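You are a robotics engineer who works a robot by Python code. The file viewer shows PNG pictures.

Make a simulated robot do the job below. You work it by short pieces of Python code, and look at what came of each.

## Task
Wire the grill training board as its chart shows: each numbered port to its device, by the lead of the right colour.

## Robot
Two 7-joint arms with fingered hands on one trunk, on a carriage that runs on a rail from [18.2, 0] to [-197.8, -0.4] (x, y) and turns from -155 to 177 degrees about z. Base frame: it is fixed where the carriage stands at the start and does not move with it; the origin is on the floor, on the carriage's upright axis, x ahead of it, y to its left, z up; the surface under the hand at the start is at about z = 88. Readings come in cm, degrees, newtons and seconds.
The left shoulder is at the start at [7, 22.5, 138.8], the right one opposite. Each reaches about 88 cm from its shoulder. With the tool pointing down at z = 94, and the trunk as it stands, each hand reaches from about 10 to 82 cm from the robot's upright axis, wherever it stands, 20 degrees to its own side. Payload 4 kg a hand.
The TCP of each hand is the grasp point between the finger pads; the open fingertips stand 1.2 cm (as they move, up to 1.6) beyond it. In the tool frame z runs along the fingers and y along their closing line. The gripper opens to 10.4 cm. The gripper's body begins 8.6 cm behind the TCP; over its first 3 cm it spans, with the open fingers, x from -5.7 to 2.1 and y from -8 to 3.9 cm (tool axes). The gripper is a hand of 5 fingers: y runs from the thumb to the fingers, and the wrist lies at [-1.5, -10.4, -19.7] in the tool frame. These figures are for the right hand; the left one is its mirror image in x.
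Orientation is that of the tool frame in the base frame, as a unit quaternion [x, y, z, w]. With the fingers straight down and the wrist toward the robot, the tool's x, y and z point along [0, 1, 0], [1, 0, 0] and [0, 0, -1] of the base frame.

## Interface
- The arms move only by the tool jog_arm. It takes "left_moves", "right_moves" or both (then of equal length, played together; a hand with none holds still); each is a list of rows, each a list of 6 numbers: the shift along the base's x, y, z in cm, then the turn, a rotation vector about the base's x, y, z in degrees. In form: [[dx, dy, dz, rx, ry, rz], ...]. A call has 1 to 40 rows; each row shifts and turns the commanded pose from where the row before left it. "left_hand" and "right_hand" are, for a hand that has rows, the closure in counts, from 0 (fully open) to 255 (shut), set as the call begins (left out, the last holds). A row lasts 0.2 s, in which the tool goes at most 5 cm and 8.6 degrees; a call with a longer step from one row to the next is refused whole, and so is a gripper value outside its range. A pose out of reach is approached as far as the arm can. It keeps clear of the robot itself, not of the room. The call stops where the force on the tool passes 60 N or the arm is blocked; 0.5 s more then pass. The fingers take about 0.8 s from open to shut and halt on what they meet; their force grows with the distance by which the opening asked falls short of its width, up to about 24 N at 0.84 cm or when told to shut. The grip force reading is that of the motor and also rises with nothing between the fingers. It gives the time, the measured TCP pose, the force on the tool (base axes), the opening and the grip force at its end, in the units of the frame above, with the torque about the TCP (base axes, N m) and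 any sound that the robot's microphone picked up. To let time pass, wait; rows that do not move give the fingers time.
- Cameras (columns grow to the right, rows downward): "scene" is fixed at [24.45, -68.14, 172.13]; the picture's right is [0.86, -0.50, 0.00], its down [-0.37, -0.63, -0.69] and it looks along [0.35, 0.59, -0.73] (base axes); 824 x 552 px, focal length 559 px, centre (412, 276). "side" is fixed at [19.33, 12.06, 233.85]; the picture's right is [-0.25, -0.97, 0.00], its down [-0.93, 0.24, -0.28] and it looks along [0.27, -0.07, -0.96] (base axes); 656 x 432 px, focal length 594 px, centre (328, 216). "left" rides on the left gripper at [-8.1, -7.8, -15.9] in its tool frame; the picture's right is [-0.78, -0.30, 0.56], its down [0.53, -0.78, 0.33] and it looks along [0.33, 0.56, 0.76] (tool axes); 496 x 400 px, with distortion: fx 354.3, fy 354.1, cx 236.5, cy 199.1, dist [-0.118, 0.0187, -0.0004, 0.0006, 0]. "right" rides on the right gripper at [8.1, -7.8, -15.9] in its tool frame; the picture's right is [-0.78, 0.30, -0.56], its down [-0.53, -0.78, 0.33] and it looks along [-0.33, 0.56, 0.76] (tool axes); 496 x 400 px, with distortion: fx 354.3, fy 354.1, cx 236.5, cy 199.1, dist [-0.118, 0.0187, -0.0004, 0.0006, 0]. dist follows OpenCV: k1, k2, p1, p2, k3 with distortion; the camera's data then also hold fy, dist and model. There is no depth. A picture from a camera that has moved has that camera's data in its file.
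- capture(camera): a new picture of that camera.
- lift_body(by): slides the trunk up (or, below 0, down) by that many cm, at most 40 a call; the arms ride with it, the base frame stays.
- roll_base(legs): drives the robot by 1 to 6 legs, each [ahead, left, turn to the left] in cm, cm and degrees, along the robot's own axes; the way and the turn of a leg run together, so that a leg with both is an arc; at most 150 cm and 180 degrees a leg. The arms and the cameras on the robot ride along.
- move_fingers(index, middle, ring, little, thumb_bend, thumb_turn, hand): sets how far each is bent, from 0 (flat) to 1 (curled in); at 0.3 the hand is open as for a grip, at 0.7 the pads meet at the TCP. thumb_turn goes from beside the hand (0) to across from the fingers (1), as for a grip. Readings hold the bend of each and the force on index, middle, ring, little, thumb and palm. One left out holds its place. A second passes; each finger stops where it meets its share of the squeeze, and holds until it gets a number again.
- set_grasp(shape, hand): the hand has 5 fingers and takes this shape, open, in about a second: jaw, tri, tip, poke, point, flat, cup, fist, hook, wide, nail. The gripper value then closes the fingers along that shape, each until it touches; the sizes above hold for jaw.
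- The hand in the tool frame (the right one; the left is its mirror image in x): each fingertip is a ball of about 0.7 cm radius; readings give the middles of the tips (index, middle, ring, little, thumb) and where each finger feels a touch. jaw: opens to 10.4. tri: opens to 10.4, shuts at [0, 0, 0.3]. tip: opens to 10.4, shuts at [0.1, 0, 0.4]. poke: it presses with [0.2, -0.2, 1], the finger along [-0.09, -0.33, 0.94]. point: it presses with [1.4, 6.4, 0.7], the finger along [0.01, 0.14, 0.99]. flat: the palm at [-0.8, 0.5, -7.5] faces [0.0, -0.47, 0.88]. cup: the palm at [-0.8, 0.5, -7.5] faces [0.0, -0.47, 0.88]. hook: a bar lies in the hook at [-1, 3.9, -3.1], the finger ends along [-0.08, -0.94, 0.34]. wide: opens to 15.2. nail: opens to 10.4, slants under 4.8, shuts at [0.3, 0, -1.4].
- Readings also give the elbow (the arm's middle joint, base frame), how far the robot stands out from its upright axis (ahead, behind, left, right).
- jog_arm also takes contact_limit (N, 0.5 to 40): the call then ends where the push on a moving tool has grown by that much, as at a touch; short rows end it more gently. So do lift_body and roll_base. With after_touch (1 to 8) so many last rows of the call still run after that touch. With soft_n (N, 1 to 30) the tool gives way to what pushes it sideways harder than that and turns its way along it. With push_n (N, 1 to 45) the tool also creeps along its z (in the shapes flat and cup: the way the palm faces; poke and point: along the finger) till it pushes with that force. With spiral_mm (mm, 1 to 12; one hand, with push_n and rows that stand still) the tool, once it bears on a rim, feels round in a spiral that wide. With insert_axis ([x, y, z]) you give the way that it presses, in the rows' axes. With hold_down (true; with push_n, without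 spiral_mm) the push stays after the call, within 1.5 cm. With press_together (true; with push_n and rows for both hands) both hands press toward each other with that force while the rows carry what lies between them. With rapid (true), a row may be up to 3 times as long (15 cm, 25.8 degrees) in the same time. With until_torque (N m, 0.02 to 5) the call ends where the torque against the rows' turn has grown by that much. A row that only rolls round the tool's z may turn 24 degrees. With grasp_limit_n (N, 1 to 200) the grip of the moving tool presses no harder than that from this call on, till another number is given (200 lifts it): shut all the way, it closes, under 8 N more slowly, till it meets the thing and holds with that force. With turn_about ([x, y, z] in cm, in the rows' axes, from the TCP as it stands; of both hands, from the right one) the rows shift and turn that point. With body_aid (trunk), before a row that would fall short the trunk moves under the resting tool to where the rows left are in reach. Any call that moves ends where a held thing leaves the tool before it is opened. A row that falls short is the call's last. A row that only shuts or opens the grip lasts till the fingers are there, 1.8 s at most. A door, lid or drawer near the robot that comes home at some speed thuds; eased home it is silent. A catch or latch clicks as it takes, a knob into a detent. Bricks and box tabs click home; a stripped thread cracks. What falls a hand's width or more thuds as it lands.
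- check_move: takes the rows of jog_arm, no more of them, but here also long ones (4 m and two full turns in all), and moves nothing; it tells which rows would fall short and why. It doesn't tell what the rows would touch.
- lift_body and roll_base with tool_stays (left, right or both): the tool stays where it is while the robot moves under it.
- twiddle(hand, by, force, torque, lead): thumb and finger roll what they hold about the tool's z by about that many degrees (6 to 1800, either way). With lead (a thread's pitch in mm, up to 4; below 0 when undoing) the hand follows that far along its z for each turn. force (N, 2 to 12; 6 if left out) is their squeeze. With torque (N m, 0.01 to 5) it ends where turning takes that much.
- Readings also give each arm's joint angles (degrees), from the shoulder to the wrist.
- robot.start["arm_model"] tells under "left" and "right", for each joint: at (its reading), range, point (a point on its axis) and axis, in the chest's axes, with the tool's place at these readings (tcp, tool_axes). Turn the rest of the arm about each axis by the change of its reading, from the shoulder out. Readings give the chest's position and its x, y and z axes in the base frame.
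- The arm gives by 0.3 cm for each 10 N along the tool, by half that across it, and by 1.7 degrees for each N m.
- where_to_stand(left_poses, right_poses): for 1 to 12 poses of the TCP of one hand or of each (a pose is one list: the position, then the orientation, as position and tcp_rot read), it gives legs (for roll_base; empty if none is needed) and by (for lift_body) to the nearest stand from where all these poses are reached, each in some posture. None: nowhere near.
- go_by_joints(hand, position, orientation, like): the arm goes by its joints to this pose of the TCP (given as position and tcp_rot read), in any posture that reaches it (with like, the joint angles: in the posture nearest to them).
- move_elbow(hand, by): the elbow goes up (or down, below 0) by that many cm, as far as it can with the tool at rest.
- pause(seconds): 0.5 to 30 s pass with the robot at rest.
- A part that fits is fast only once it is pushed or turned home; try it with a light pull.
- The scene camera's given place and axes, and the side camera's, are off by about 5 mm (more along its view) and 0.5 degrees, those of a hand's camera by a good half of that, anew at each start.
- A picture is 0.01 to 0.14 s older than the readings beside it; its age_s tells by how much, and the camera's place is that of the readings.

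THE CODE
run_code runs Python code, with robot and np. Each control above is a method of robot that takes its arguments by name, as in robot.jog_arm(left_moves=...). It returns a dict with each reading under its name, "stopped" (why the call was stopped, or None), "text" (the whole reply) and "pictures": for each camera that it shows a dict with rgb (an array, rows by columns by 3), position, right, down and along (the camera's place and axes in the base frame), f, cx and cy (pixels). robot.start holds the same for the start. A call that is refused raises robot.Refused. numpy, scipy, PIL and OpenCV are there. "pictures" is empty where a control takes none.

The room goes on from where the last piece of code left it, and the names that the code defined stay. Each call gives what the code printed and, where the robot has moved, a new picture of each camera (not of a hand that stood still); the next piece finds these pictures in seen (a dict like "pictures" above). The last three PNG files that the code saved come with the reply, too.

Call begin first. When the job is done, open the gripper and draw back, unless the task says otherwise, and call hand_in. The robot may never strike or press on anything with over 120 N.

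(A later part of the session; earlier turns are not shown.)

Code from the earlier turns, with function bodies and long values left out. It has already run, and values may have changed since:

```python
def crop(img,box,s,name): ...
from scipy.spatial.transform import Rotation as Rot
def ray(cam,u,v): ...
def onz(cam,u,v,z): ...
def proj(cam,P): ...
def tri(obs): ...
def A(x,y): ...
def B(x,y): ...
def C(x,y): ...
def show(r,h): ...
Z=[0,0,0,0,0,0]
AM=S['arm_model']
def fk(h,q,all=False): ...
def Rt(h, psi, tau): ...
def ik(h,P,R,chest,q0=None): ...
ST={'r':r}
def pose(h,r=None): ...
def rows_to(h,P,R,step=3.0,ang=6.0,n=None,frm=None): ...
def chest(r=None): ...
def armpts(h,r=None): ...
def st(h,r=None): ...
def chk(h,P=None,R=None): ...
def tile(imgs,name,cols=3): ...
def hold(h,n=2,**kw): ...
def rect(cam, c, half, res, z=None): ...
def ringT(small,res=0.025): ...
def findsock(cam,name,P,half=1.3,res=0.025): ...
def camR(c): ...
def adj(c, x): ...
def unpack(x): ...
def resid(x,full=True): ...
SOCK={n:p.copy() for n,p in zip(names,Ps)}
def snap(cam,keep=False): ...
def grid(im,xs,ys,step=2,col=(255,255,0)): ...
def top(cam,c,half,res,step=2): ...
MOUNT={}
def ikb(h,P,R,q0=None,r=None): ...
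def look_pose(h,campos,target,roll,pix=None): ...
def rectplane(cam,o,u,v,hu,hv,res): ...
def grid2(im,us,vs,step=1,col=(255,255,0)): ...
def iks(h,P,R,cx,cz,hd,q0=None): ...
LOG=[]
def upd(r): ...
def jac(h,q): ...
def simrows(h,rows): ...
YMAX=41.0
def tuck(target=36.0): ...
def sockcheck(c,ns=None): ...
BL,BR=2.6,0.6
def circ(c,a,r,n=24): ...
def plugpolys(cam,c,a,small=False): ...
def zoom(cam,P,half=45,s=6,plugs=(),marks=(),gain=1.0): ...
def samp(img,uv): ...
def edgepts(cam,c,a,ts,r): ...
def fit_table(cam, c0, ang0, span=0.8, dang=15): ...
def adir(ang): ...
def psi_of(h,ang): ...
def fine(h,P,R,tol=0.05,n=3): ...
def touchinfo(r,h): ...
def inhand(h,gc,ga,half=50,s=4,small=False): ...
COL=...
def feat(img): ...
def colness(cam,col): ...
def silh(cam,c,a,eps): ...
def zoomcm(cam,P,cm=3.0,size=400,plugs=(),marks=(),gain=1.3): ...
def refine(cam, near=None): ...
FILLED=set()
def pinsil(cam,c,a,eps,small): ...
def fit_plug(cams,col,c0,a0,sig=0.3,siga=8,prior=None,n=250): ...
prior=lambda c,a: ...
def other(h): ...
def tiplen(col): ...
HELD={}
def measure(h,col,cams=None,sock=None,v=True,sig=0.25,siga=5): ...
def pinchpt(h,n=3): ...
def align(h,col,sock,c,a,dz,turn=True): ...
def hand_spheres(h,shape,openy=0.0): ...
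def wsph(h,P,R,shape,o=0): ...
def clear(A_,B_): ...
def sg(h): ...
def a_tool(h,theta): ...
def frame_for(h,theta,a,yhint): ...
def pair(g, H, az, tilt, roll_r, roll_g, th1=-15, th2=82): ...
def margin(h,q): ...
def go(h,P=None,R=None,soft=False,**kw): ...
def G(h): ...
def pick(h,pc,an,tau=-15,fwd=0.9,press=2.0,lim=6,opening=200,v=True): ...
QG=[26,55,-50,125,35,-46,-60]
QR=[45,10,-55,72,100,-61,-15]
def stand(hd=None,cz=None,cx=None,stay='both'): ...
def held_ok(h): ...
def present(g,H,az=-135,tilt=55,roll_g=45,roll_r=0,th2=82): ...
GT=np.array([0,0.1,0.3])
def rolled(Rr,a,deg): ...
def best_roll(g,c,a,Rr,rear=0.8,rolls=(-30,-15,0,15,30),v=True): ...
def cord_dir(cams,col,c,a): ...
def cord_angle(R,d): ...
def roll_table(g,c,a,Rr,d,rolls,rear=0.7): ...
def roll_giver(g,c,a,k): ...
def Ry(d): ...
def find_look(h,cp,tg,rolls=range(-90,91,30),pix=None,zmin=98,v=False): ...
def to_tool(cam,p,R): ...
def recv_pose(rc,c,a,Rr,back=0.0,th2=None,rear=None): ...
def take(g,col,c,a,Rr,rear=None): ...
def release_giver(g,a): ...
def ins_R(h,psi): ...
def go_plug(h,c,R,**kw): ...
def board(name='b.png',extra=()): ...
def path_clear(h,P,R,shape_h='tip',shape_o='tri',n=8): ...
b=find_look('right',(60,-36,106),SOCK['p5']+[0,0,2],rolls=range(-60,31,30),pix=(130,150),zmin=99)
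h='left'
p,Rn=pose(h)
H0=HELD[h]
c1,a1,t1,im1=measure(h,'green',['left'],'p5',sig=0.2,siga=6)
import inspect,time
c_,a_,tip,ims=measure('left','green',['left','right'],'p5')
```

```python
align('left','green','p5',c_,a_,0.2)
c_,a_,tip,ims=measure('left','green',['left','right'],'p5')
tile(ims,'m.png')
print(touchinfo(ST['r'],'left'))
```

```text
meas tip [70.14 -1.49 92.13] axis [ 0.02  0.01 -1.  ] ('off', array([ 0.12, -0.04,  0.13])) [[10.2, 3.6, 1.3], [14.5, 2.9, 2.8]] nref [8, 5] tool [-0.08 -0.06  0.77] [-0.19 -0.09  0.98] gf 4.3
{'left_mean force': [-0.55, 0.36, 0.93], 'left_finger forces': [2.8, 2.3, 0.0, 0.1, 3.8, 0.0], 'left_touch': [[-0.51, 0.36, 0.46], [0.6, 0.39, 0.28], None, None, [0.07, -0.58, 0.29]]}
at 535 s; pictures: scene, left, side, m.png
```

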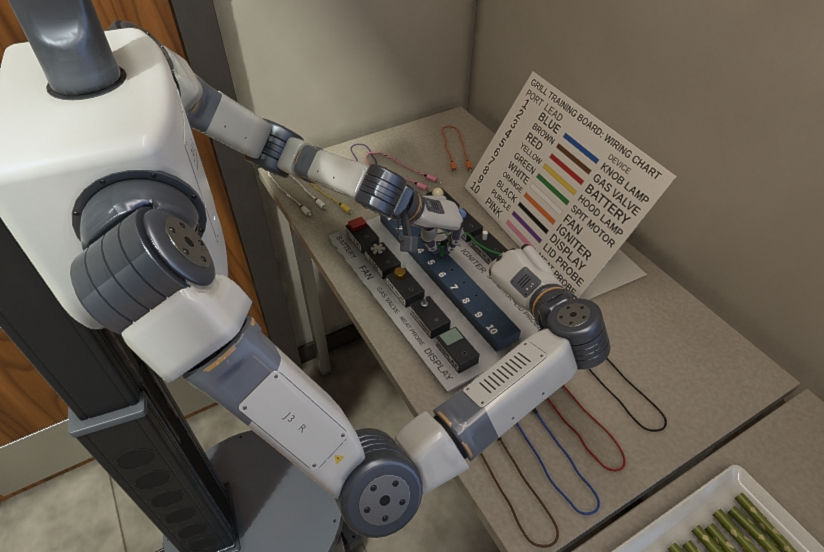

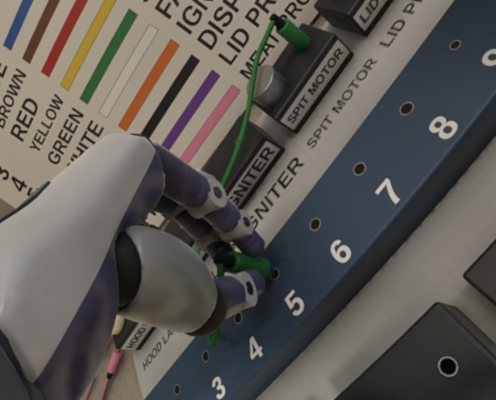

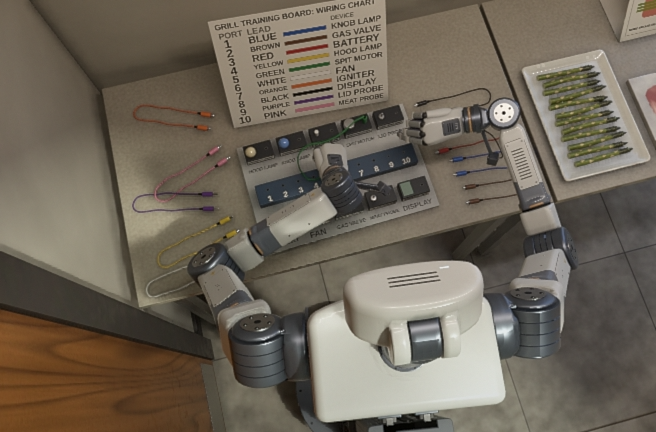

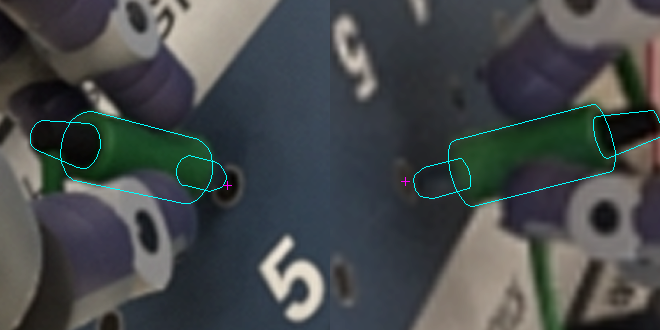

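```python
def push(h,n,dz=0.15,fmax=15,k=0.012,xy=(0,0),v=True,**kw):
    F=np.zeros(3);snapd=False
    for i in range(n):
        d=np.clip(k*F[:2],-0.05,0.05)*(np.abs(F[:2])>1.2)+(np.array(xy) if i==0 else 0)
        n0=len(LOG)
        r=upd(robot.jog_arm(**{h+'_moves':[[float(d[0]),float(d[1]),-dz,0,0,0],Z,Z,Z]},**kw));kw={}
        F=np.array(r[h+'_mean force']);t=r.get(h+'_touch')
        if v: print(i,pose(h)[0],'F',F,'ff',[r[h+'_finger forces'][j] for j in(0,1,4)],'t',None if not t else [t[j] for j in(0,1,4)])
        if any('snap' in l[1] for l in LOG[n0:]): snapd=True;break
        if F[2]>fmax or r['stopped'] or not t or t[4] is None: break
    return snapd
push('left',5,0.1,2.5,xy=(-0.06,0.03))
c_,a_,tip,ims=measure('left','green',['left','right'],'p5')
tile(ims,'m.png')
```

```text
0 [70.04 -1.54 95.1 ] F [ 0.07 -0.19 -0.1 ] ff [2.9, 2.5, 3.8] t [[-0.48, 0.4, 0.46], [0.56, 0.46, 0.38], [0.07, -0.53, 0.32]]
1 [70.04 -1.51 95.07] F [-0.25  0.09 -0.44] ff [2.6, 2.2, 3.8] t [[-0.5, 0.3, 0.44], [0.51, 0.4, 0.29], [0.1, -0.66, 0.44]]
2 [69.96 -1.44 94.89] F [-0.31  0.17  0.63] ff [2.7, 2.4, 4.1] t [[-0.45, 0.27, 0.53], [0.45, 0.4, 0.27], [0.05, -0.65, 0.31]]
3 [69.93 -1.43 94.84] F [-0.36 -0.1   1.42] ff [2.8, 2.3, 4.1] t [[-0.5, 0.32, 0.47], [0.47, 0.37, 0.32], [0.12, -0.59, 0.39]]
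4 [69.97 -1.43 94.78] F [-0.43  0.16  1.38] ff [2.8, 2.5, 4.0] t [[-0.46, 0.33, 0.5], [0.55, 0.43, 0.28], [0.11, -0.59, 0.34]]
meas tip [70.08 -1.27 91.75] axis [ 0.02  0.06 -1.  ] ('off', array([ 0.06,  0.18, -0.25])) [[11.5, 3.5, 1.3], [14.2, 5.4, 2.9]] nref [7, 5] tool [-0.13 -0.03  0.78] [-0.14 -0.09  0.99] gf 3.7
at 540 s; pictures: scene, left, side, m.png
```

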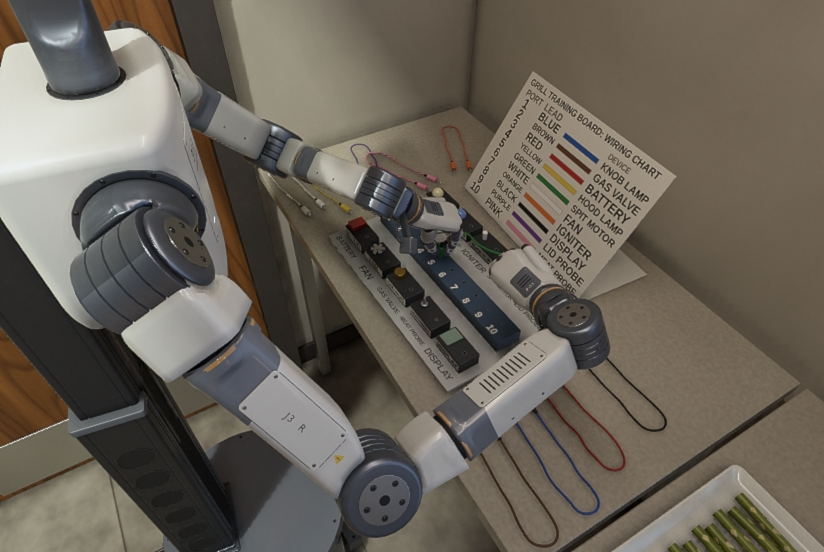

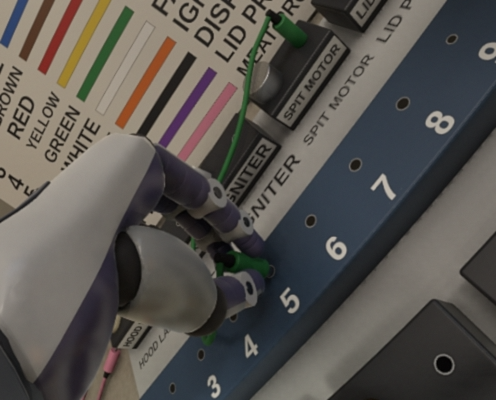

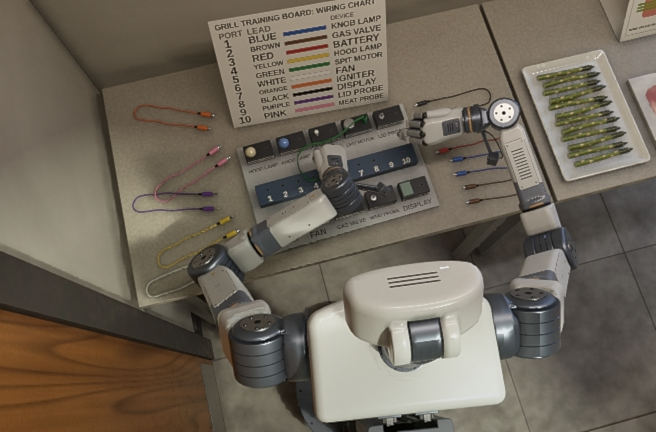

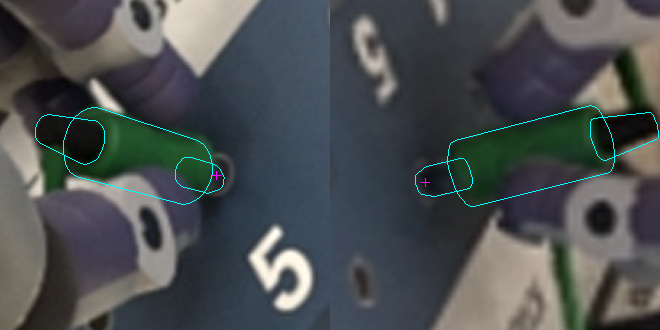

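```python
push('left',4,0.12,3.0)
s=push('left',14,0.15,14,left_hand=255,grasp_limit_n=12)
print(s)
tile([zoomcm(snap(n),SOCK['p5']+[0,0,1],3,330) for n in('left','right')],'m.png')
```

```text
0 [70.16 -1.48 94.76] F [-0.64 -0.02  2.  ] ff [3.6, 3.5, 6.3] t [[-0.52, 0.29, 0.36], [0.45, 0.41, 0.32], [0.1, -0.58, 0.34]]
1 [69.92 -1.54 94.57] F [-0.01 -0.23  3.68] ff [3.7, 3.5, 6.4] t [[-0.52, 0.36, 0.33], [0.57, 0.39, 0.33], [0.14, -0.52, 0.32]]
0 [69.97 -1.62 94.51] F [-0.49 -0.21  5.05] ff [6.1, 6.4, 12.0] t [[-0.53, 0.38, 0.4], [0.51, 0.4, 0.34], [-0.02, -0.48, 0.28]]
1 [69.98 -1.62 94.46] F [-0.78 -0.48  6.52] ff [6.9, 7.3, 12.4] t [[-0.51, 0.34, 0.48], [0.47, 0.41, 0.25], [0.02, -0.49, 0.34]]
2 [69.92 -1.58 94.53] F [-0.9  -0.31  7.43] ff [8.4, 8.9, 13.1] t [[-0.54, 0.38, 0.38], [0.51, 0.32, 0.32], [-0.02, -0.57, 0.35]]
3 [69.92 -1.59 94.49] F [-0.97 -0.22  8.9 ] ff [8.4, 9.1, 13.4] t [[-0.41, 0.34, 0.35], [0.51, 0.34, 0.3], [-0.04, -0.62, 0.31]]
4 [69.87 -1.53 94.32] F [-1.37 -0.16 11.65] ff [7.6, 7.5, 13.3] t [[-0.51, 0.38, 0.4], [0.48, 0.41, 0.27], [-0.04, -0.59, 0.27]]
5 [69.87 -1.55 94.3 ] F [-1.77 -0.29 12.47] ff [7.5, 7.9, 13.5] t [[-0.48, 0.4, 0.39], [0.46, 0.4, 0.35], [-0.09, -0.57, 0.29]]
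6 [69.96 -1.51 94.26] F [-1.21  0.29 15.32] ff [7.5, 8.6, 14.3] t [[-0.53, 0.39, 0.44], [0.65, 0.35, 0.29], [0.12, -0.51, 0.35]]
False
at 548 s; pictures: scene, left, side, m.png
```

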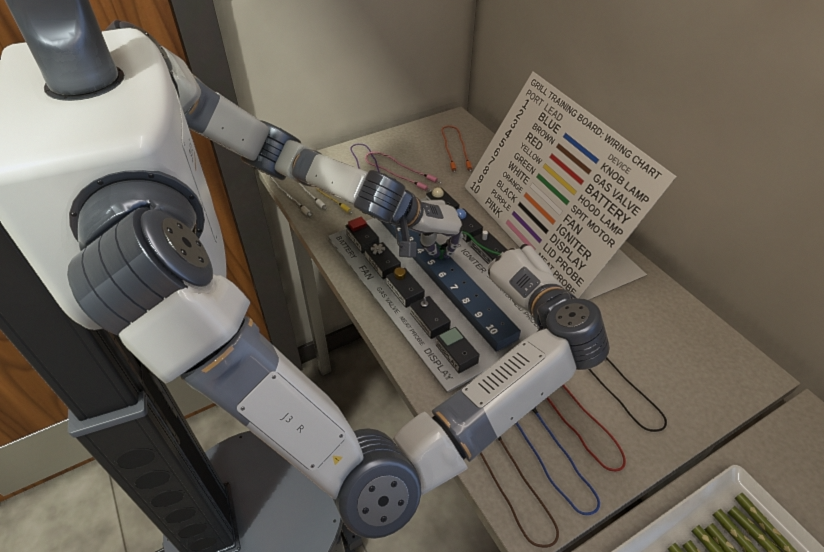

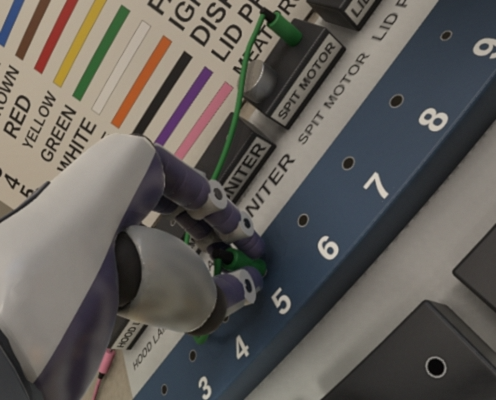

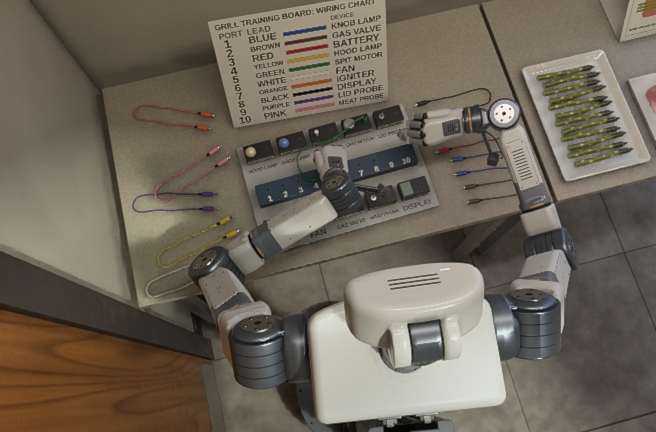

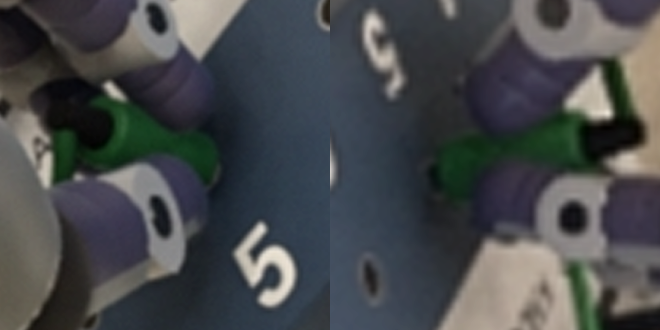

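```python
s=push('left',5,0.12,19)
print(s)
tile([zoomcm(snap(n),SOCK['p5']+[0,0,1],3,330) for n in('left','right')],'m.png')
```

```text
0 [69.96 -1.52 94.25] F [-1.66  0.82 16.04] ff [7.5, 8.8, 14.3] t [[-0.56, 0.37, 0.39], [0.64, 0.46, 0.31], [0.12, -0.54, 0.34]]
1 [69.96 -1.53 94.04] F [-1.44  1.08 17.63] ff [7.2, 11.5, 15.9] t [[-0.51, 0.33, 0.42], [0.53, 0.41, 0.28], [0.12, -0.59, 0.3]]
2 [69.92 -1.51 94.  ] F [-0.61  1.   18.74] ff [7.6, 12.4, 15.4] t [[-0.49, 0.43, 0.4], [0.48, 0.43, 0.26], [0.11, -0.55, 0.33]]
3 [69.98 -1.58 94.07] F [-1.23  1.21 20.58] ff [7.5, 13.0, 16.1] t [[-0.44, 0.38, 0.38], [0.44, 0.46, 0.28], [0.09, -0.48, 0.3]]
False
at 552 s; pictures: scene, side, m.png
```

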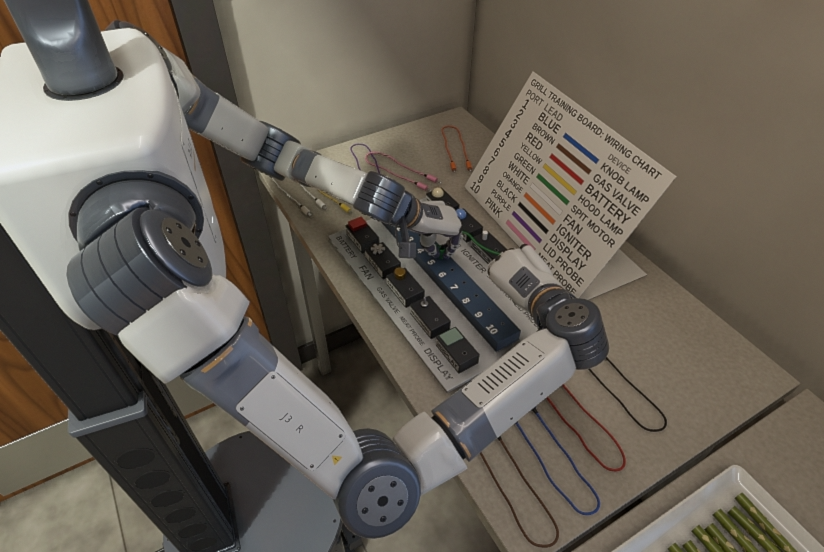

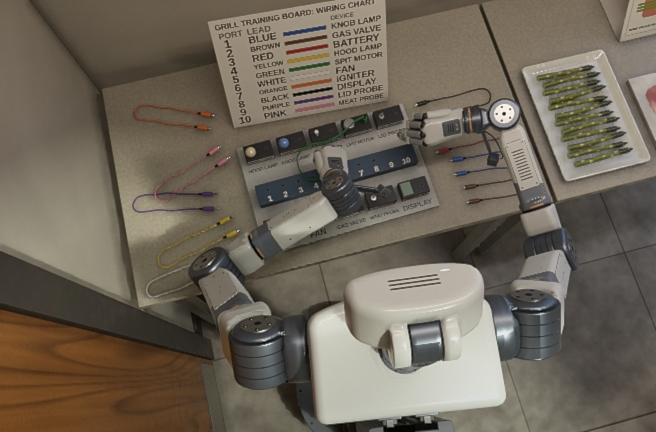

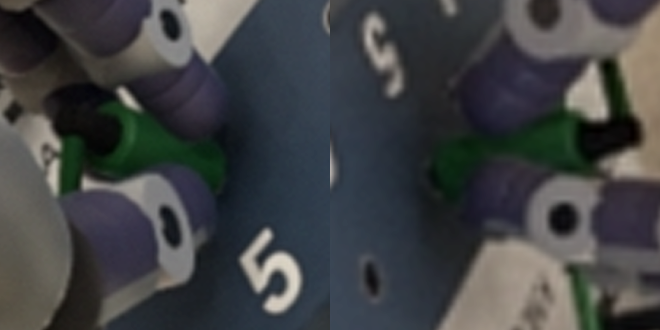

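```python
cs=[refine(snap(n)) for n in('left','right')]
c,a,sc=fit_plug(cs,'green',SOCK['p5']+[0,0,1.45],np.array([0,0,-1.]),sig=0.2,siga=6)
print(c-SOCK['p5'],a,sc, (c+a*tiplen('green'))-SOCK['p5'])
p,Rn=pose('left');print(p,Rn@HELD['left'][1],Rn.T@(c-p),Rn.T@a)
tile([zoomcm(k,SOCK['p5']+[0,0,1],2.5,450,pl,[SOCK['p5']],gain=2) for pl in([],[(SOCK['p5']+[0,0,1.3],np.array([0,0,-1.]),False)]) for k in cs],'m.png',2)
print(ST['r']['text'])
print(LOG[-10:])
```

```text
[ 0.02 -0.17  1.6 ] [ 0.06  0.13 -0.99] [[8.3, 2.9, 0.8], [13.0, 2.0, 3.4]] [ 0.15  0.13 -0.63]
[69.98 -1.58 94.07] [ 0.04  0.06 -1.  ] [-0.12  0.02  0.46] [-0.06 -0.09  0.99]
clock: 551.9
left_position: [69.98, -1.58, 94.07]
left_tcp_rot: [0.782, 0.612, 0.115, -0.017]
left_contact_force: [-1.8, 2.1, 19.9]
left_mean force: [-1.23, 1.21, 20.58]
left_moment: [0.03, 0.0, 0.01]
left_grip_width: 0.4
left_grip_force: 11.9
left_shape: tri
left_bend: [0.7, 0.7, 1.0, 1.0, 0.67, 1.0]
left_finger forces: [7.5, 13.0, 0.1, 0.0, 16.1, 0.1]
left_fingertips: [[-0.89, 0.6, 0.42], [0.96, 0.58, 0.27], [2.44, -0.35, -6.66], [3.7, -0.48, -7.09], [0.13, -0.95, 0.14]]
left_touch: [[-0.44, 0.38, 0.38], [0.44, 0.46, 0.28], -, -, [0.09, -0.48, 0.3]]
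left_joint angles: [34.0, 22.0, -62.5, 107.7, -1.8, -88.1, 53.5]
left_elbow: [48.11, 29.19, 106.83]
right_position: [71.24, -20.9, 103.84]
right_tcp_rot: [-0.099, 0.908, 0.261, 0.312]
right_contact_force: [-0.2, -0.6, 0.3]
right_mean force: [-0.31, 0.02, 0.39]
right_moment: [-0.01, -0.01, 0.0]
right_grip_width: 2.41
right_grip_force: 0.0
right_shape: tip
right_bend: [0.59, 0.93, 0.95, 0.96, 0.6, 1.0]
right_finger forces: [0.0, 0.1, 0.0, 0.0, 0.0, 0.0]
right_fingertips: [[0.18, 2.0, 0.48], [-0.9, -0.33, -4.69], [-2.45, -0.68, -5.64], [-3.64, -0.77, -6.16], [-0.01, -2.05, 0.3]]
right_joint angles: [28.9, 29.8, -19.3, 83.9, 105.3, -77.6, -112.0]
right_elbow: [34.42, -42.15, 107.84]
left joints allow a turn about the tool's z of: [230.0, -60.0]
trunk travel left (down, up): [-82.5, 11.5]
robot x, y, heading: [17.27, -0.09, -9.1]
stands out: [58.7, 236.5, 40.7, 48.8]
chest position: [17.36, 0.0, 132.93]
chest axes: [[0.9886, -0.1509, 0.0024], [0.1509, 0.9886, 0.0001], [-0.0024, 0.0003, 1.0]]
[(110.4, "stopped in row 5 (right hand): the force on the tool changed by as much as was asked; the commanded pose now lies on the row's line, as far along as the tool got"), (127.0, 'heard: thud'), (127.0, 'stopped in row 9 (right hand): the held thing left the tool; the commanded pose is now the measured one'), (150.0, 'stopped in row 5 (right hand): the held thing left the tool; the commanded pose is now the measured one'), (267.3, 'stopped in row 4 (right hand): the held thing left the tool; the commanded pose is now the measured one'), (309.5, 'heard: snap'), (325.5, "stopped in row 3 (right hand): the force on the tool changed by as much as was asked; the commanded pose now lies on the row's line, as far along as the tool got")]
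at 552 s; pictures: m.png
```

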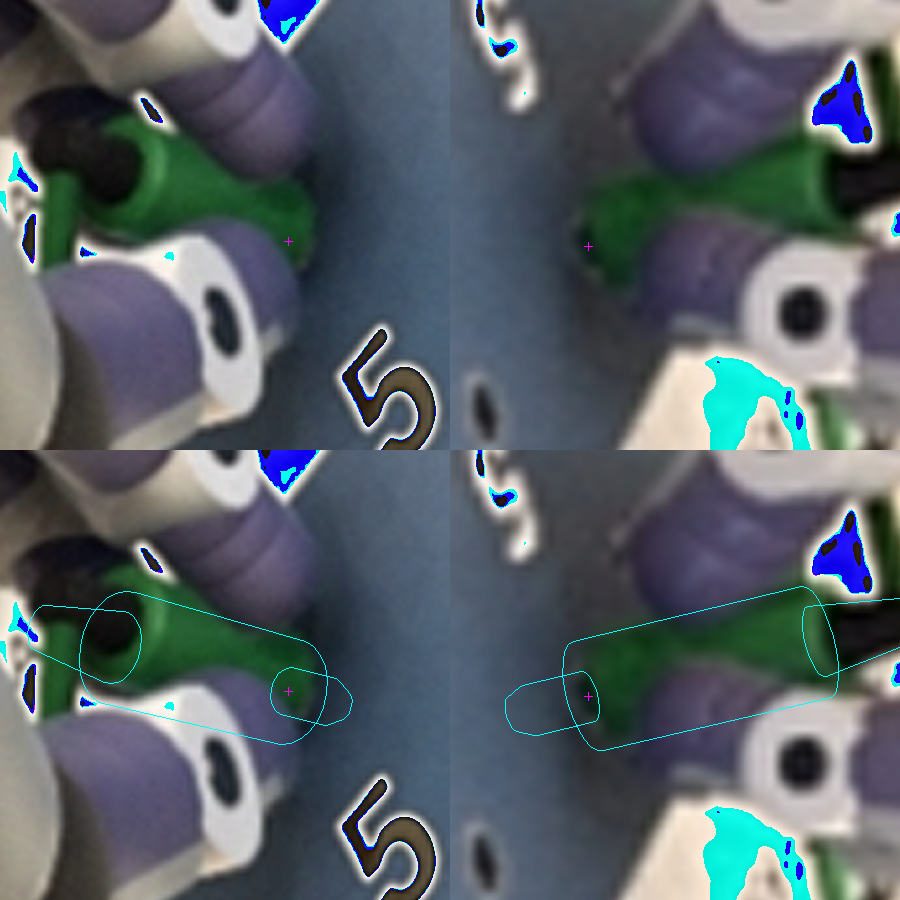

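```python
r=upd(robot.jog_arm(left_moves=[[0,0,0.25,0,0,0]]*3+[Z]*3));print(pose('left')[0],touchinfo(r,'left'))
for k in range(2):
    r=upd(robot.jog_arm(left_moves=[[0.01,0.1,0,0,0,0]]+[Z]*3));print(pose('left')[0],touchinfo(r,'left'))
def infit(col,sock,cams=('left','right'),z=1.45):
    cs=[refine(snap(n)) if n in('left','right') else snap(n) for n in cams];small=col in('purple','pink')
    c,a,sc=fit_plug(cs,col,SOCK[sock]+[0,0,z],np.array([0,0,-1.]),sig=0.2,siga=6)
    print('centre',c-SOCK[sock],'axis',a,'gap %.2f'%(c[2]-92-BL/2),sc)
    return c,a,[zoomcm(k,SOCK[sock]+[0,0,1],2.5,400,[(SOCK[sock]+[0,0,BL/2],np.array([0,0,-1.]),small)],[SOCK[sock]],gain=1.6) for k in cs]
c,a,ims=infit('green','p5');tile(ims,'m.png')
```

```text
[69.88 -1.54 94.14] {'left_mean force': [0.48, -0.31, 9.06], 'left_finger forces': [8.0, 10.0, 0.0, 0.1, 13.3, 0.0], 'left_touch': [[-0.62, 0.43, 0.39], [0.44, 0.56, 0.3], None, None, [0.14, -0.46, 0.33]]}
[69.87 -1.52 94.13] {'left_mean force': [-0.03, -0.02, 8.73], 'left_finger forces': [8.3, 10.0, 0.1, 0.0, 12.5, 0.0], 'left_touch': [[-0.5, 0.43, 0.36], [0.55, 0.51, 0.34], None, None, [0.07, -0.48, 0.26]]}
[69.89 -1.54 94.12] {'left_mean force': [-0.22, -1.1, 8.39], 'left_finger forces': [8.9, 9.6, 0.0, 0.0, 12.4, 0.0], 'left_touch': [[-0.51, 0.47, 0.43], [0.47, 0.49, 0.31], None, None, [0.01, -0.5, 0.34]]}
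centre [-0.01  0.01  1.56] axis [ 0.04  0.13 -0.99] gap 0.26 [[9.4, 3.3, 1.3], [12.9, 1.6, 3.0]]
at 555 s; pictures: scene, side, m.png
```

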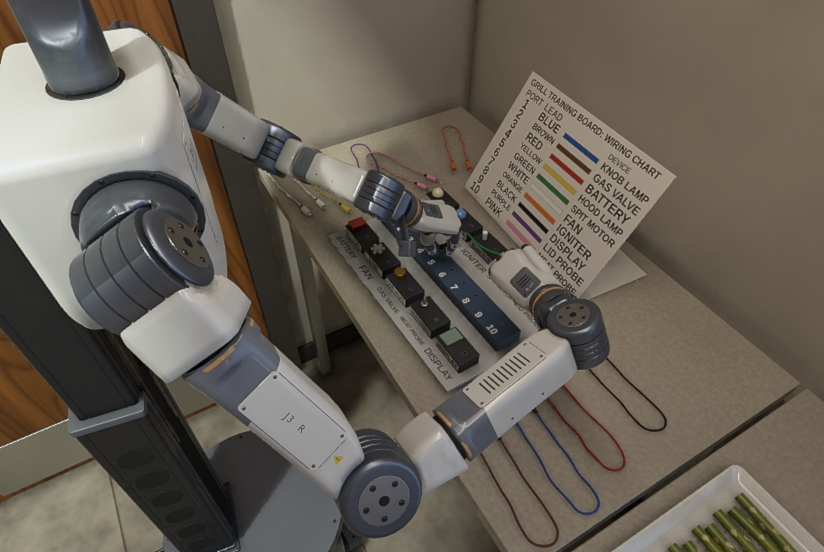

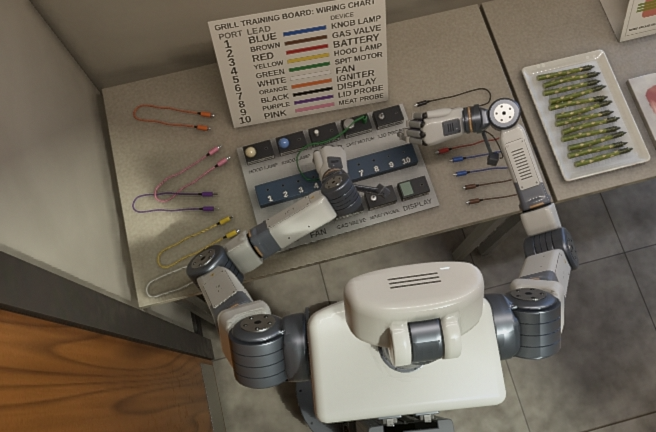

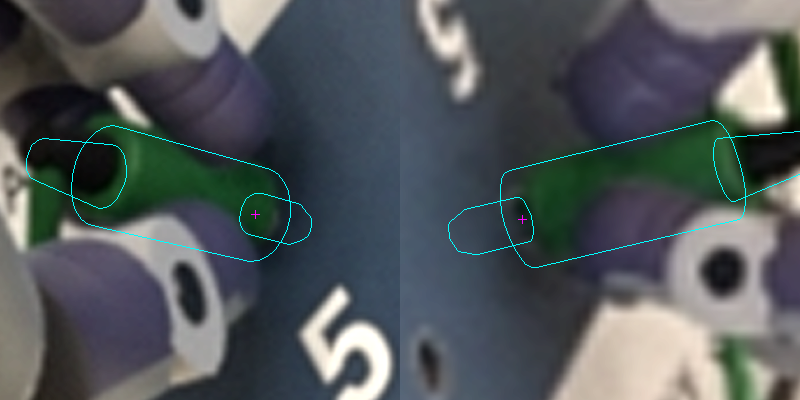

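```python
for k in range(3):
    p,Rn=pose('left')
    r=upd(robot.jog_arm(left_moves=[[0,0,0,-2,0.5,0]]+[Z]*3,turn_about=list(map(float,SOCK['p5']+[0,0,-0.3]-p))));print(pose('left')[0],pose('left')[1]@HELD['left'][1],touchinfo(r,'left'),r['left_moment'])
c,a,ims=infit('green','p5');tile(ims,'m.png')
```

```text
[69.9  -1.35 94.15] [ 0.02  0.02 -1.  ] {'left_mean force': [-0.52, -1.63, 9.09], 'left_finger forces': [9.3, 9.4, 0.1, 0.0, 12.6, 0.1], 'left_touch': [[-0.56, 0.44, 0.33], [0.48, 0.46, 0.32], None, None, [-0.06, -0.57, 0.32]]} [-0.06, -0.02, 0.01]
[69.92 -1.3  94.13] [ 0.01 -0.01 -1.  ] {'left_mean force': [-0.32, -1.12, 7.87], 'left_finger forces': [8.7, 9.2, 0.0, 0.0, 12.5, 0.0], 'left_touch': [[-0.65, 0.39, 0.4], [0.56, 0.47, 0.33], None, None, [0.01, -0.55, 0.25]]} [-0.01, 0.01, -0.01]
[69.96 -1.18 94.05] [ 0.   -0.05 -1.  ] {'left_mean force': [-0.15, -1.93, 8.04], 'left_finger forces': [9.2, 8.8, 0.1, 0.1, 11.9, 0.0], 'left_touch': [[-0.61, 0.44, 0.44], [0.52, 0.45, 0.29], None, None, [0.15, -0.5, 0.26]]} [0.0, 0.0, -0.01]
centre [-0.    0.23  1.49] axis [ 0.05  0.03 -1.  ] gap 0.19 [[10.2, 3.4, 1.8], [12.4, 1.7, 3.6]]
at 558 s; pictures: scene, left, side, m.png
```

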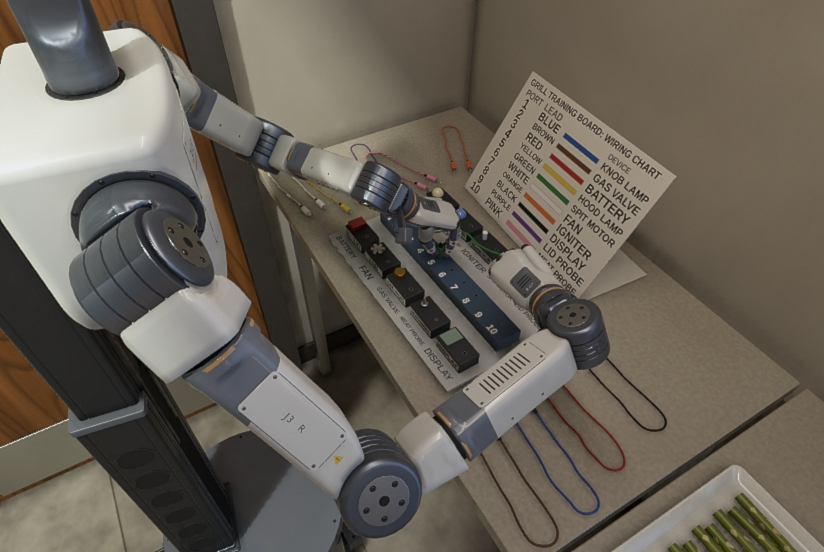

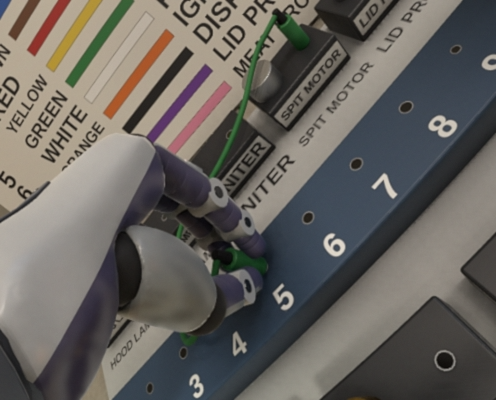

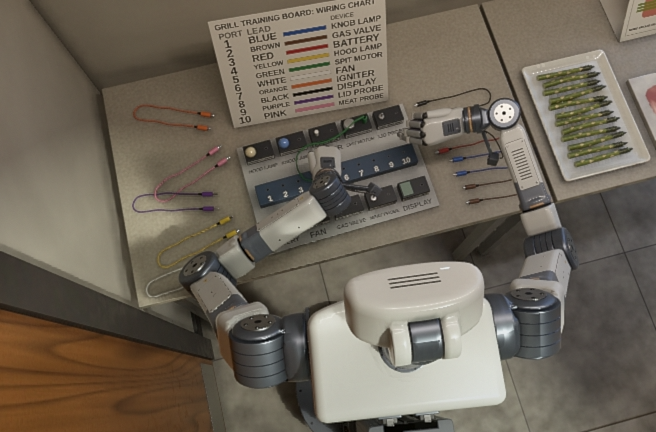

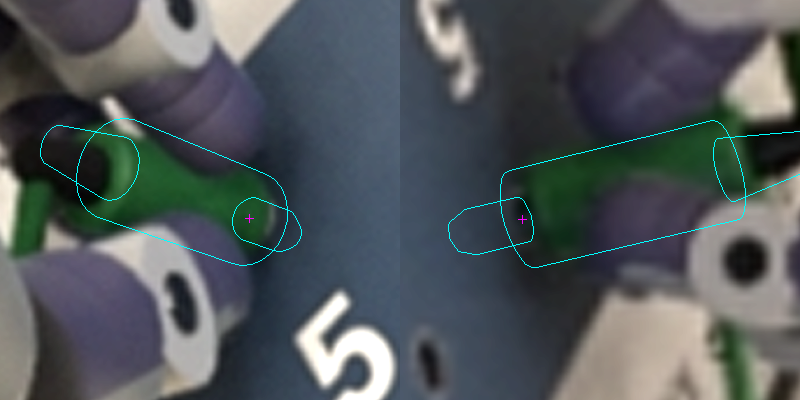

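```python
for k in range(3):
    r=upd(robot.jog_arm(left_moves=[[0,-0.1,0,0,0,0]]+[Z]*3));print(pose('left')[0],touchinfo(r,'left'),r['left_moment'])
s=push('left',8,0.12,18)
c,a,ims=infit('green','p5');tile(ims,'m.png')
```

```text
[69.97 -1.2  94.04] {'left_mean force': [-0.56, -1.08, 8.67], 'left_finger forces': [8.9, 9.1, 0.0, 0.0, 12.1, 0.0], 'left_touch': [[-0.6, 0.32, 0.45], [0.45, 0.39, 0.28], None, None, [0.06, -0.46, 0.22]]} [-0.07, 0.03, -0.02]
[69.99 -1.31 94.12] {'left_mean force': [-0.8, -0.01, 7.19], 'left_finger forces': [7.7, 9.2, 0.0, 0.1, 12.2, 0.0], 'left_touch': [[-0.53, 0.41, 0.45], [0.47, 0.42, 0.35], None, None, [0.1, -0.55, 0.33]]} [-0.02, 0.02, -0.02]
[69.99 -1.37 94.19] {'left_mean force': [-0.85, 0.51, 7.09], 'left_finger forces': [7.2, 9.8, 0.0, 0.0, 12.2, 0.0], 'left_touch': [[-0.44, 0.41, 0.44], [0.4, 0.45, 0.26], None, None, [0.02, -0.53, 0.35]]} [0.04, 0.02, -0.01]
0 [69.96 -1.38 94.16] F [-0.87  0.98  8.59] ff [7.2, 9.9, 12.3] t [[-0.43, 0.44, 0.46], [0.49, 0.35, 0.33], [0.16, -0.5, 0.3]]
1 [69.99 -1.38 94.14] F [-0.89  0.35  9.16] ff [7.5, 9.6, 12.4] t [[-0.52, 0.29, 0.45], [0.52, 0.35, 0.3], [0.08, -0.51, 0.3]]
  >> heard: snap
2 [70.13 -1.44 93.87] F [-0.48  1.01  9.17] ff [7.3, 9.9, 12.3] t [[-0.47, 0.27, 0.34], [0.47, 0.39, 0.34], [0.12, -0.5, 0.3]]
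centre [0.01 0.05 1.29] axis [ 0.05  0.07 -1.  ] gap -0.01 [[9.2, 2.8, 1.4], [12.6, 1.1, 3.5]]
at 563 s; pictures: scene, side, m.png
```

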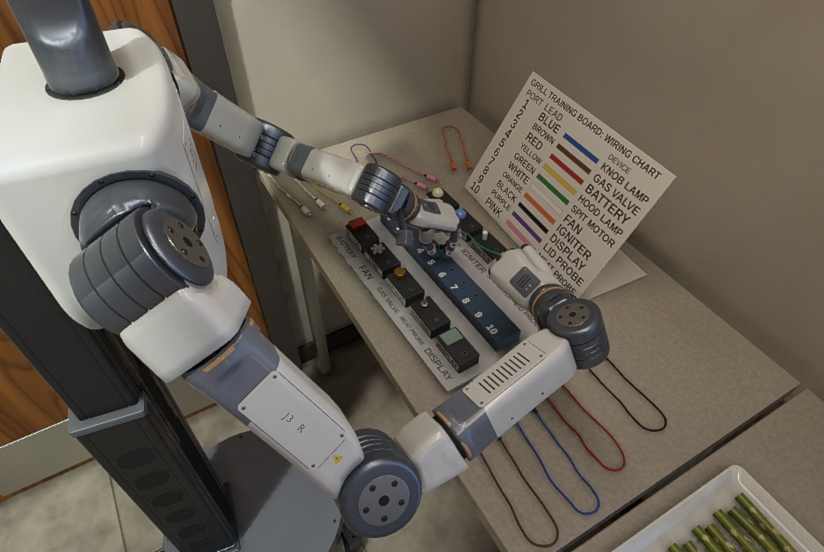

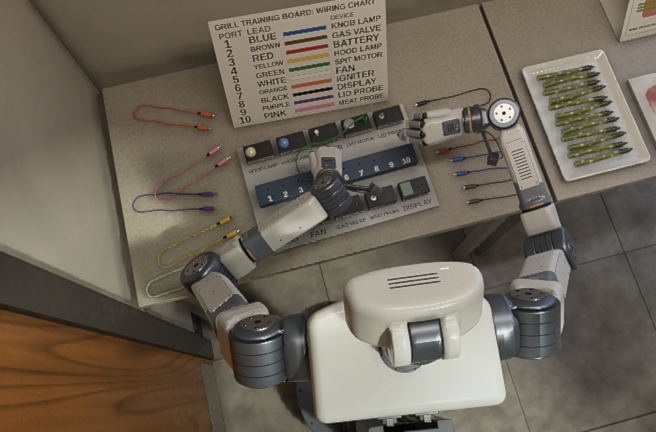

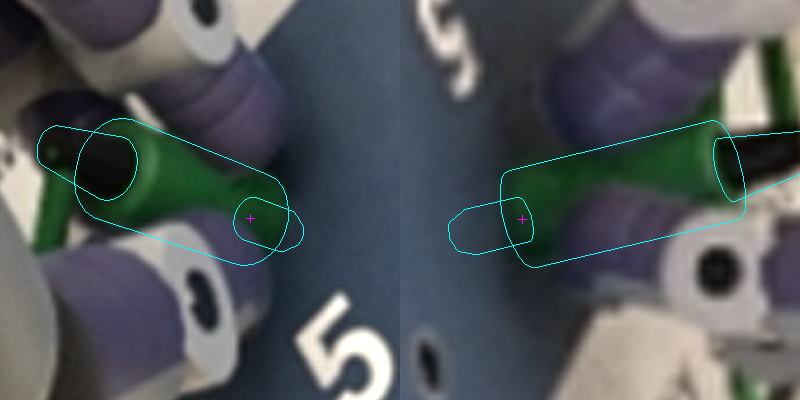

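```python
def let_go(h,sock,pull=2.5,op=190):
    z0=None
    for k in range(14):
        r=upd(robot.jog_arm(**{h+'_moves':[[0,0,0.3 if ST['r'][h+'_contact_force'][2]>4 else 0.12,0,0,0],Z,Z,Z]}));F=r[h+'_mean force']
        if z0 is None and F[2]<0.7: z0=pose(h)[0][2]
        if F[2]<-pull or (z0 and pose(h)[0][2]>z0+0.35): break
    print('pull',F,'rose %.2f'%(pose(h)[0][2]-z0),'gf',r[h+'_grip_force'])
    ok=F[2]<-pull
    if not ok: return False
    upd(robot.jog_arm(**{h+'_moves':[[0,0,-0.2,0,0,0],Z]}))
    r=hold(h,4,**{h+'_hand':op});print('open',r[h+'_grip_width'],r[h+'_finger forces'])
    r=upd(robot.jog_arm(**{h+'_moves':[[0,0,0.5,0,0,0]]*8},contact_limit=3));print(pose(h)[0],r['stopped'])
    FILLED.add(sock);return True
print(let_go('left','p5'))
c,a,ims=infit('green','p5',z=1.3);tile(ims,'m.png')
```

```text
pull [-0.55, -0.32, -4.18] rose -0.02 gf 12.1
open 2.72 [0.0, 0.1, 0.1, 0.0, 0.0, 0.0]
[70.06 -1.33 98.04] None
True
centre [-0.03  0.01  1.39] axis [ 0.05  0.04 -1.  ] gap 0.09 [[17.3, 1.9, 2.3], [20.1, 1.1, 3.5]]
at 571 s; pictures: scene, left, side, m.png
```

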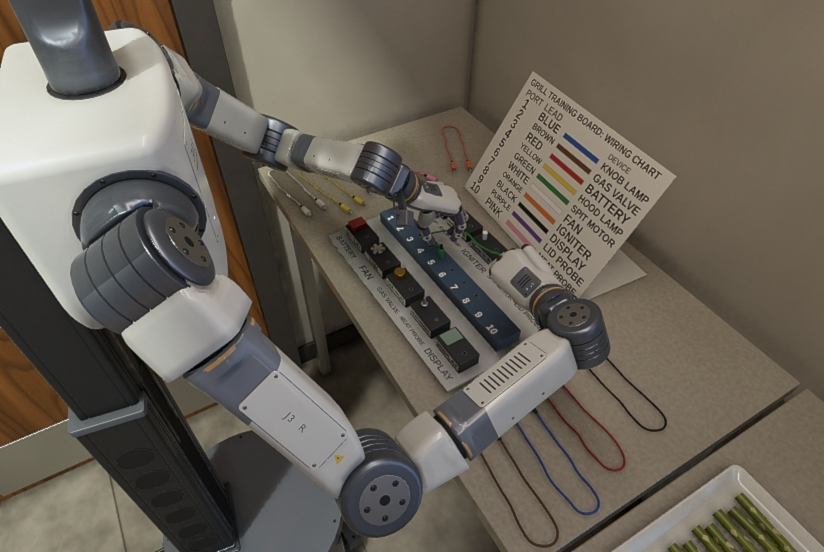

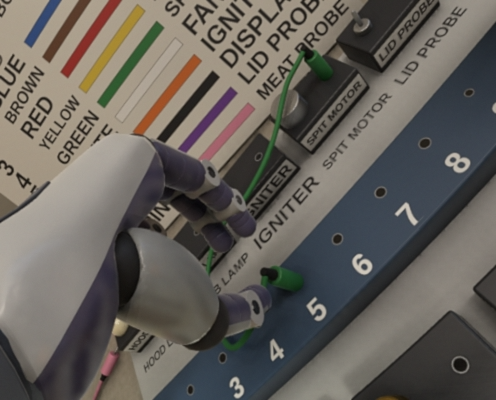

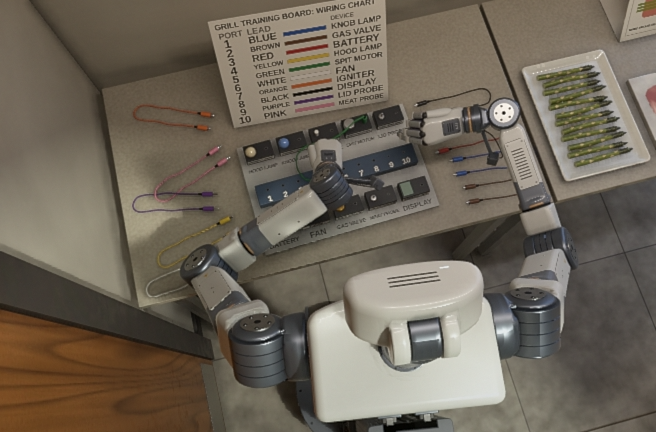

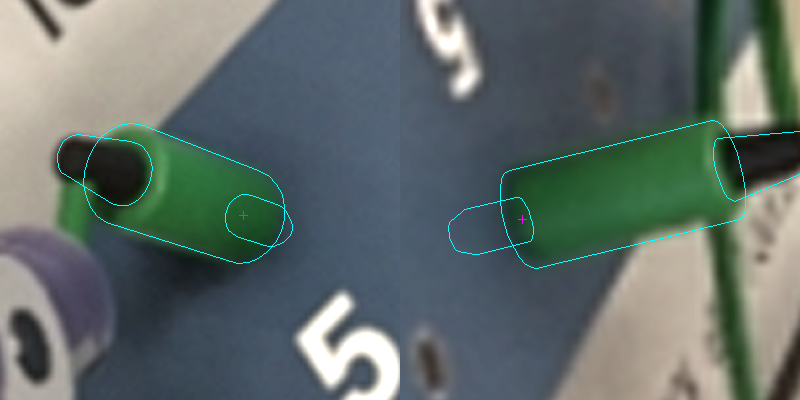

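```python
go('left',pose('left')[0]+[0,0,8],None,step=2)
go('right',pose('right')[0]+[-8,-10,10],None)
go('left',pose('left')[0]+[-16,12,8],None)
board()
```

```text
left p [ 69.89  -1.16 105.97] z [ 0.12  0.07 -0.99] y [ 0.96 -0.24  0.1 ] F [1.0, 0.4, 0.5] w 2.72 gf 0.0 q [42.2, 22.7, -53.2, 119.3, 12.4, -100.5, 50.4] elb [51.8, 29.52, 109.7] stop: None
right p [ 63.41 -30.85 113.72] z [ 0.51  0.54 -0.67] y [-0.34  0.84  0.41] F [-0.3, -0.2, 0.3] w 2.41 gf 0.1 q [22.4, 46.0, -4.8, 97.2, 118.9, -85.2, -103.7] elb [28.47, -49.03, 111.71] stop: None
left hand would fall short: row 4, 5 (row 4: joint 4, 6 at its end (1 is at the shoulder); short by 4.4 cm and 0.0 degrees; the last pose is in reach with the trunk moved by -20.0 cm; with body_aid the robot looks for a place from which the rows are in reach)
Traceback (most recent call last):
  File "code95", line 4, in <module>
    go('left',pose('left')[0]+[-16,12,8],None)
    ~~^^^^^^^^^^^^^^^^^^^^^^^^^^^^^^^^^^^^^^^^
  File "code48", line 4, in go
    r=_go(h,P,R,**kw)
  File "code19", line 34, in go
    print(c['text'].split('\n')[0]);raise RuntimeError('would fall short')
                                    ^^^^^^^^^^^^^^^^^^^^^^^^^^^^^^^^^^^^^^
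RuntimeError: would fall short
at 574 s; pictures: scene, right, left, side
```

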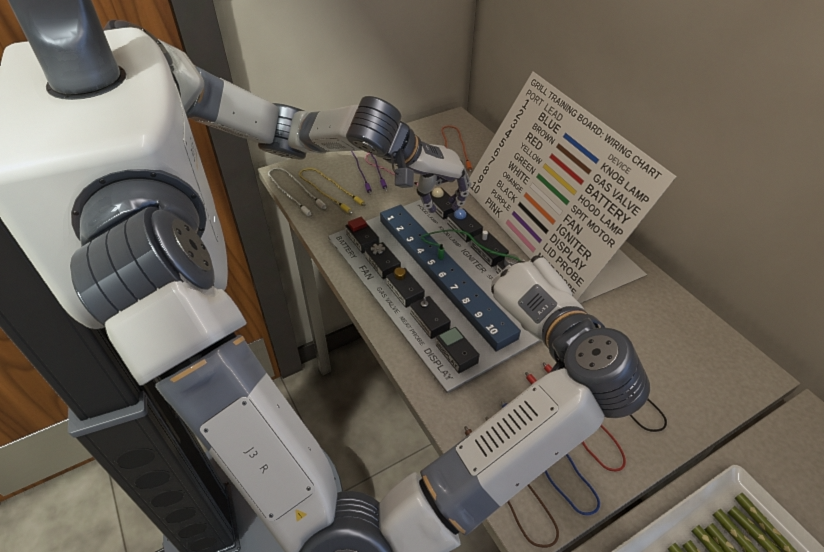

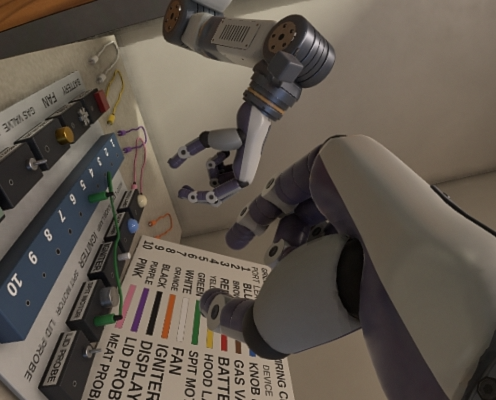

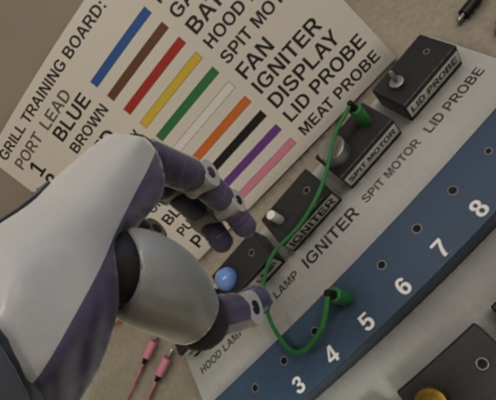

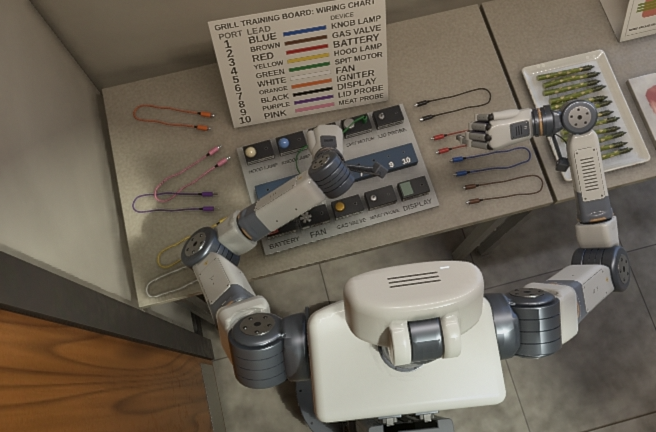

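```python
print(YMAX,AM['left']['range'],AM['right']['range'],MOUNT)
t=time.time();print(ikb('right',[66,-35,90],Rt('right',0,-15)),time.time()-t)
```

```text
41.0 [[-66.0, 170.0], [-23.0, 147.0], [-147.0, 147.0], [2.0, 144.0], [-164.0, 164.0], [-115.0, 115.0], [-172.0, 172.0]] [[-66.0, 170.0], [-23.0, 147.0], [-147.0, 147.0], [2.0, 144.0], [-164.0, 164.0], [-115.0, 115.0], [-172.0, 172.0]] {'left': (array([ -8.43,  -7.96, -16.08]), array([[-0.78,  0.54,  0.33],
       [-0.3 , -0.78,  0.55],
       [ 0.55,  0.33,  0.76]])), 'right': (array([  7.88,  -7.77, -15.59]), array([[-0.77, -0.54, -0.34],
       [ 0.3 , -0.78,  0.56],
       [-0.56,  0.33,  0.76]]))}
(array([ 33.26,  51.33, -60.06, 106.93,  16.86, -64.96,  45.77]), np.float64(0.00012171763944958049), array([ 30.34, -50.43, 114.68]), array([ 55.56, -31.35, 109.44])) 1.0981919765472412
at 574 s; pictures: none, as the robot has not moved
```

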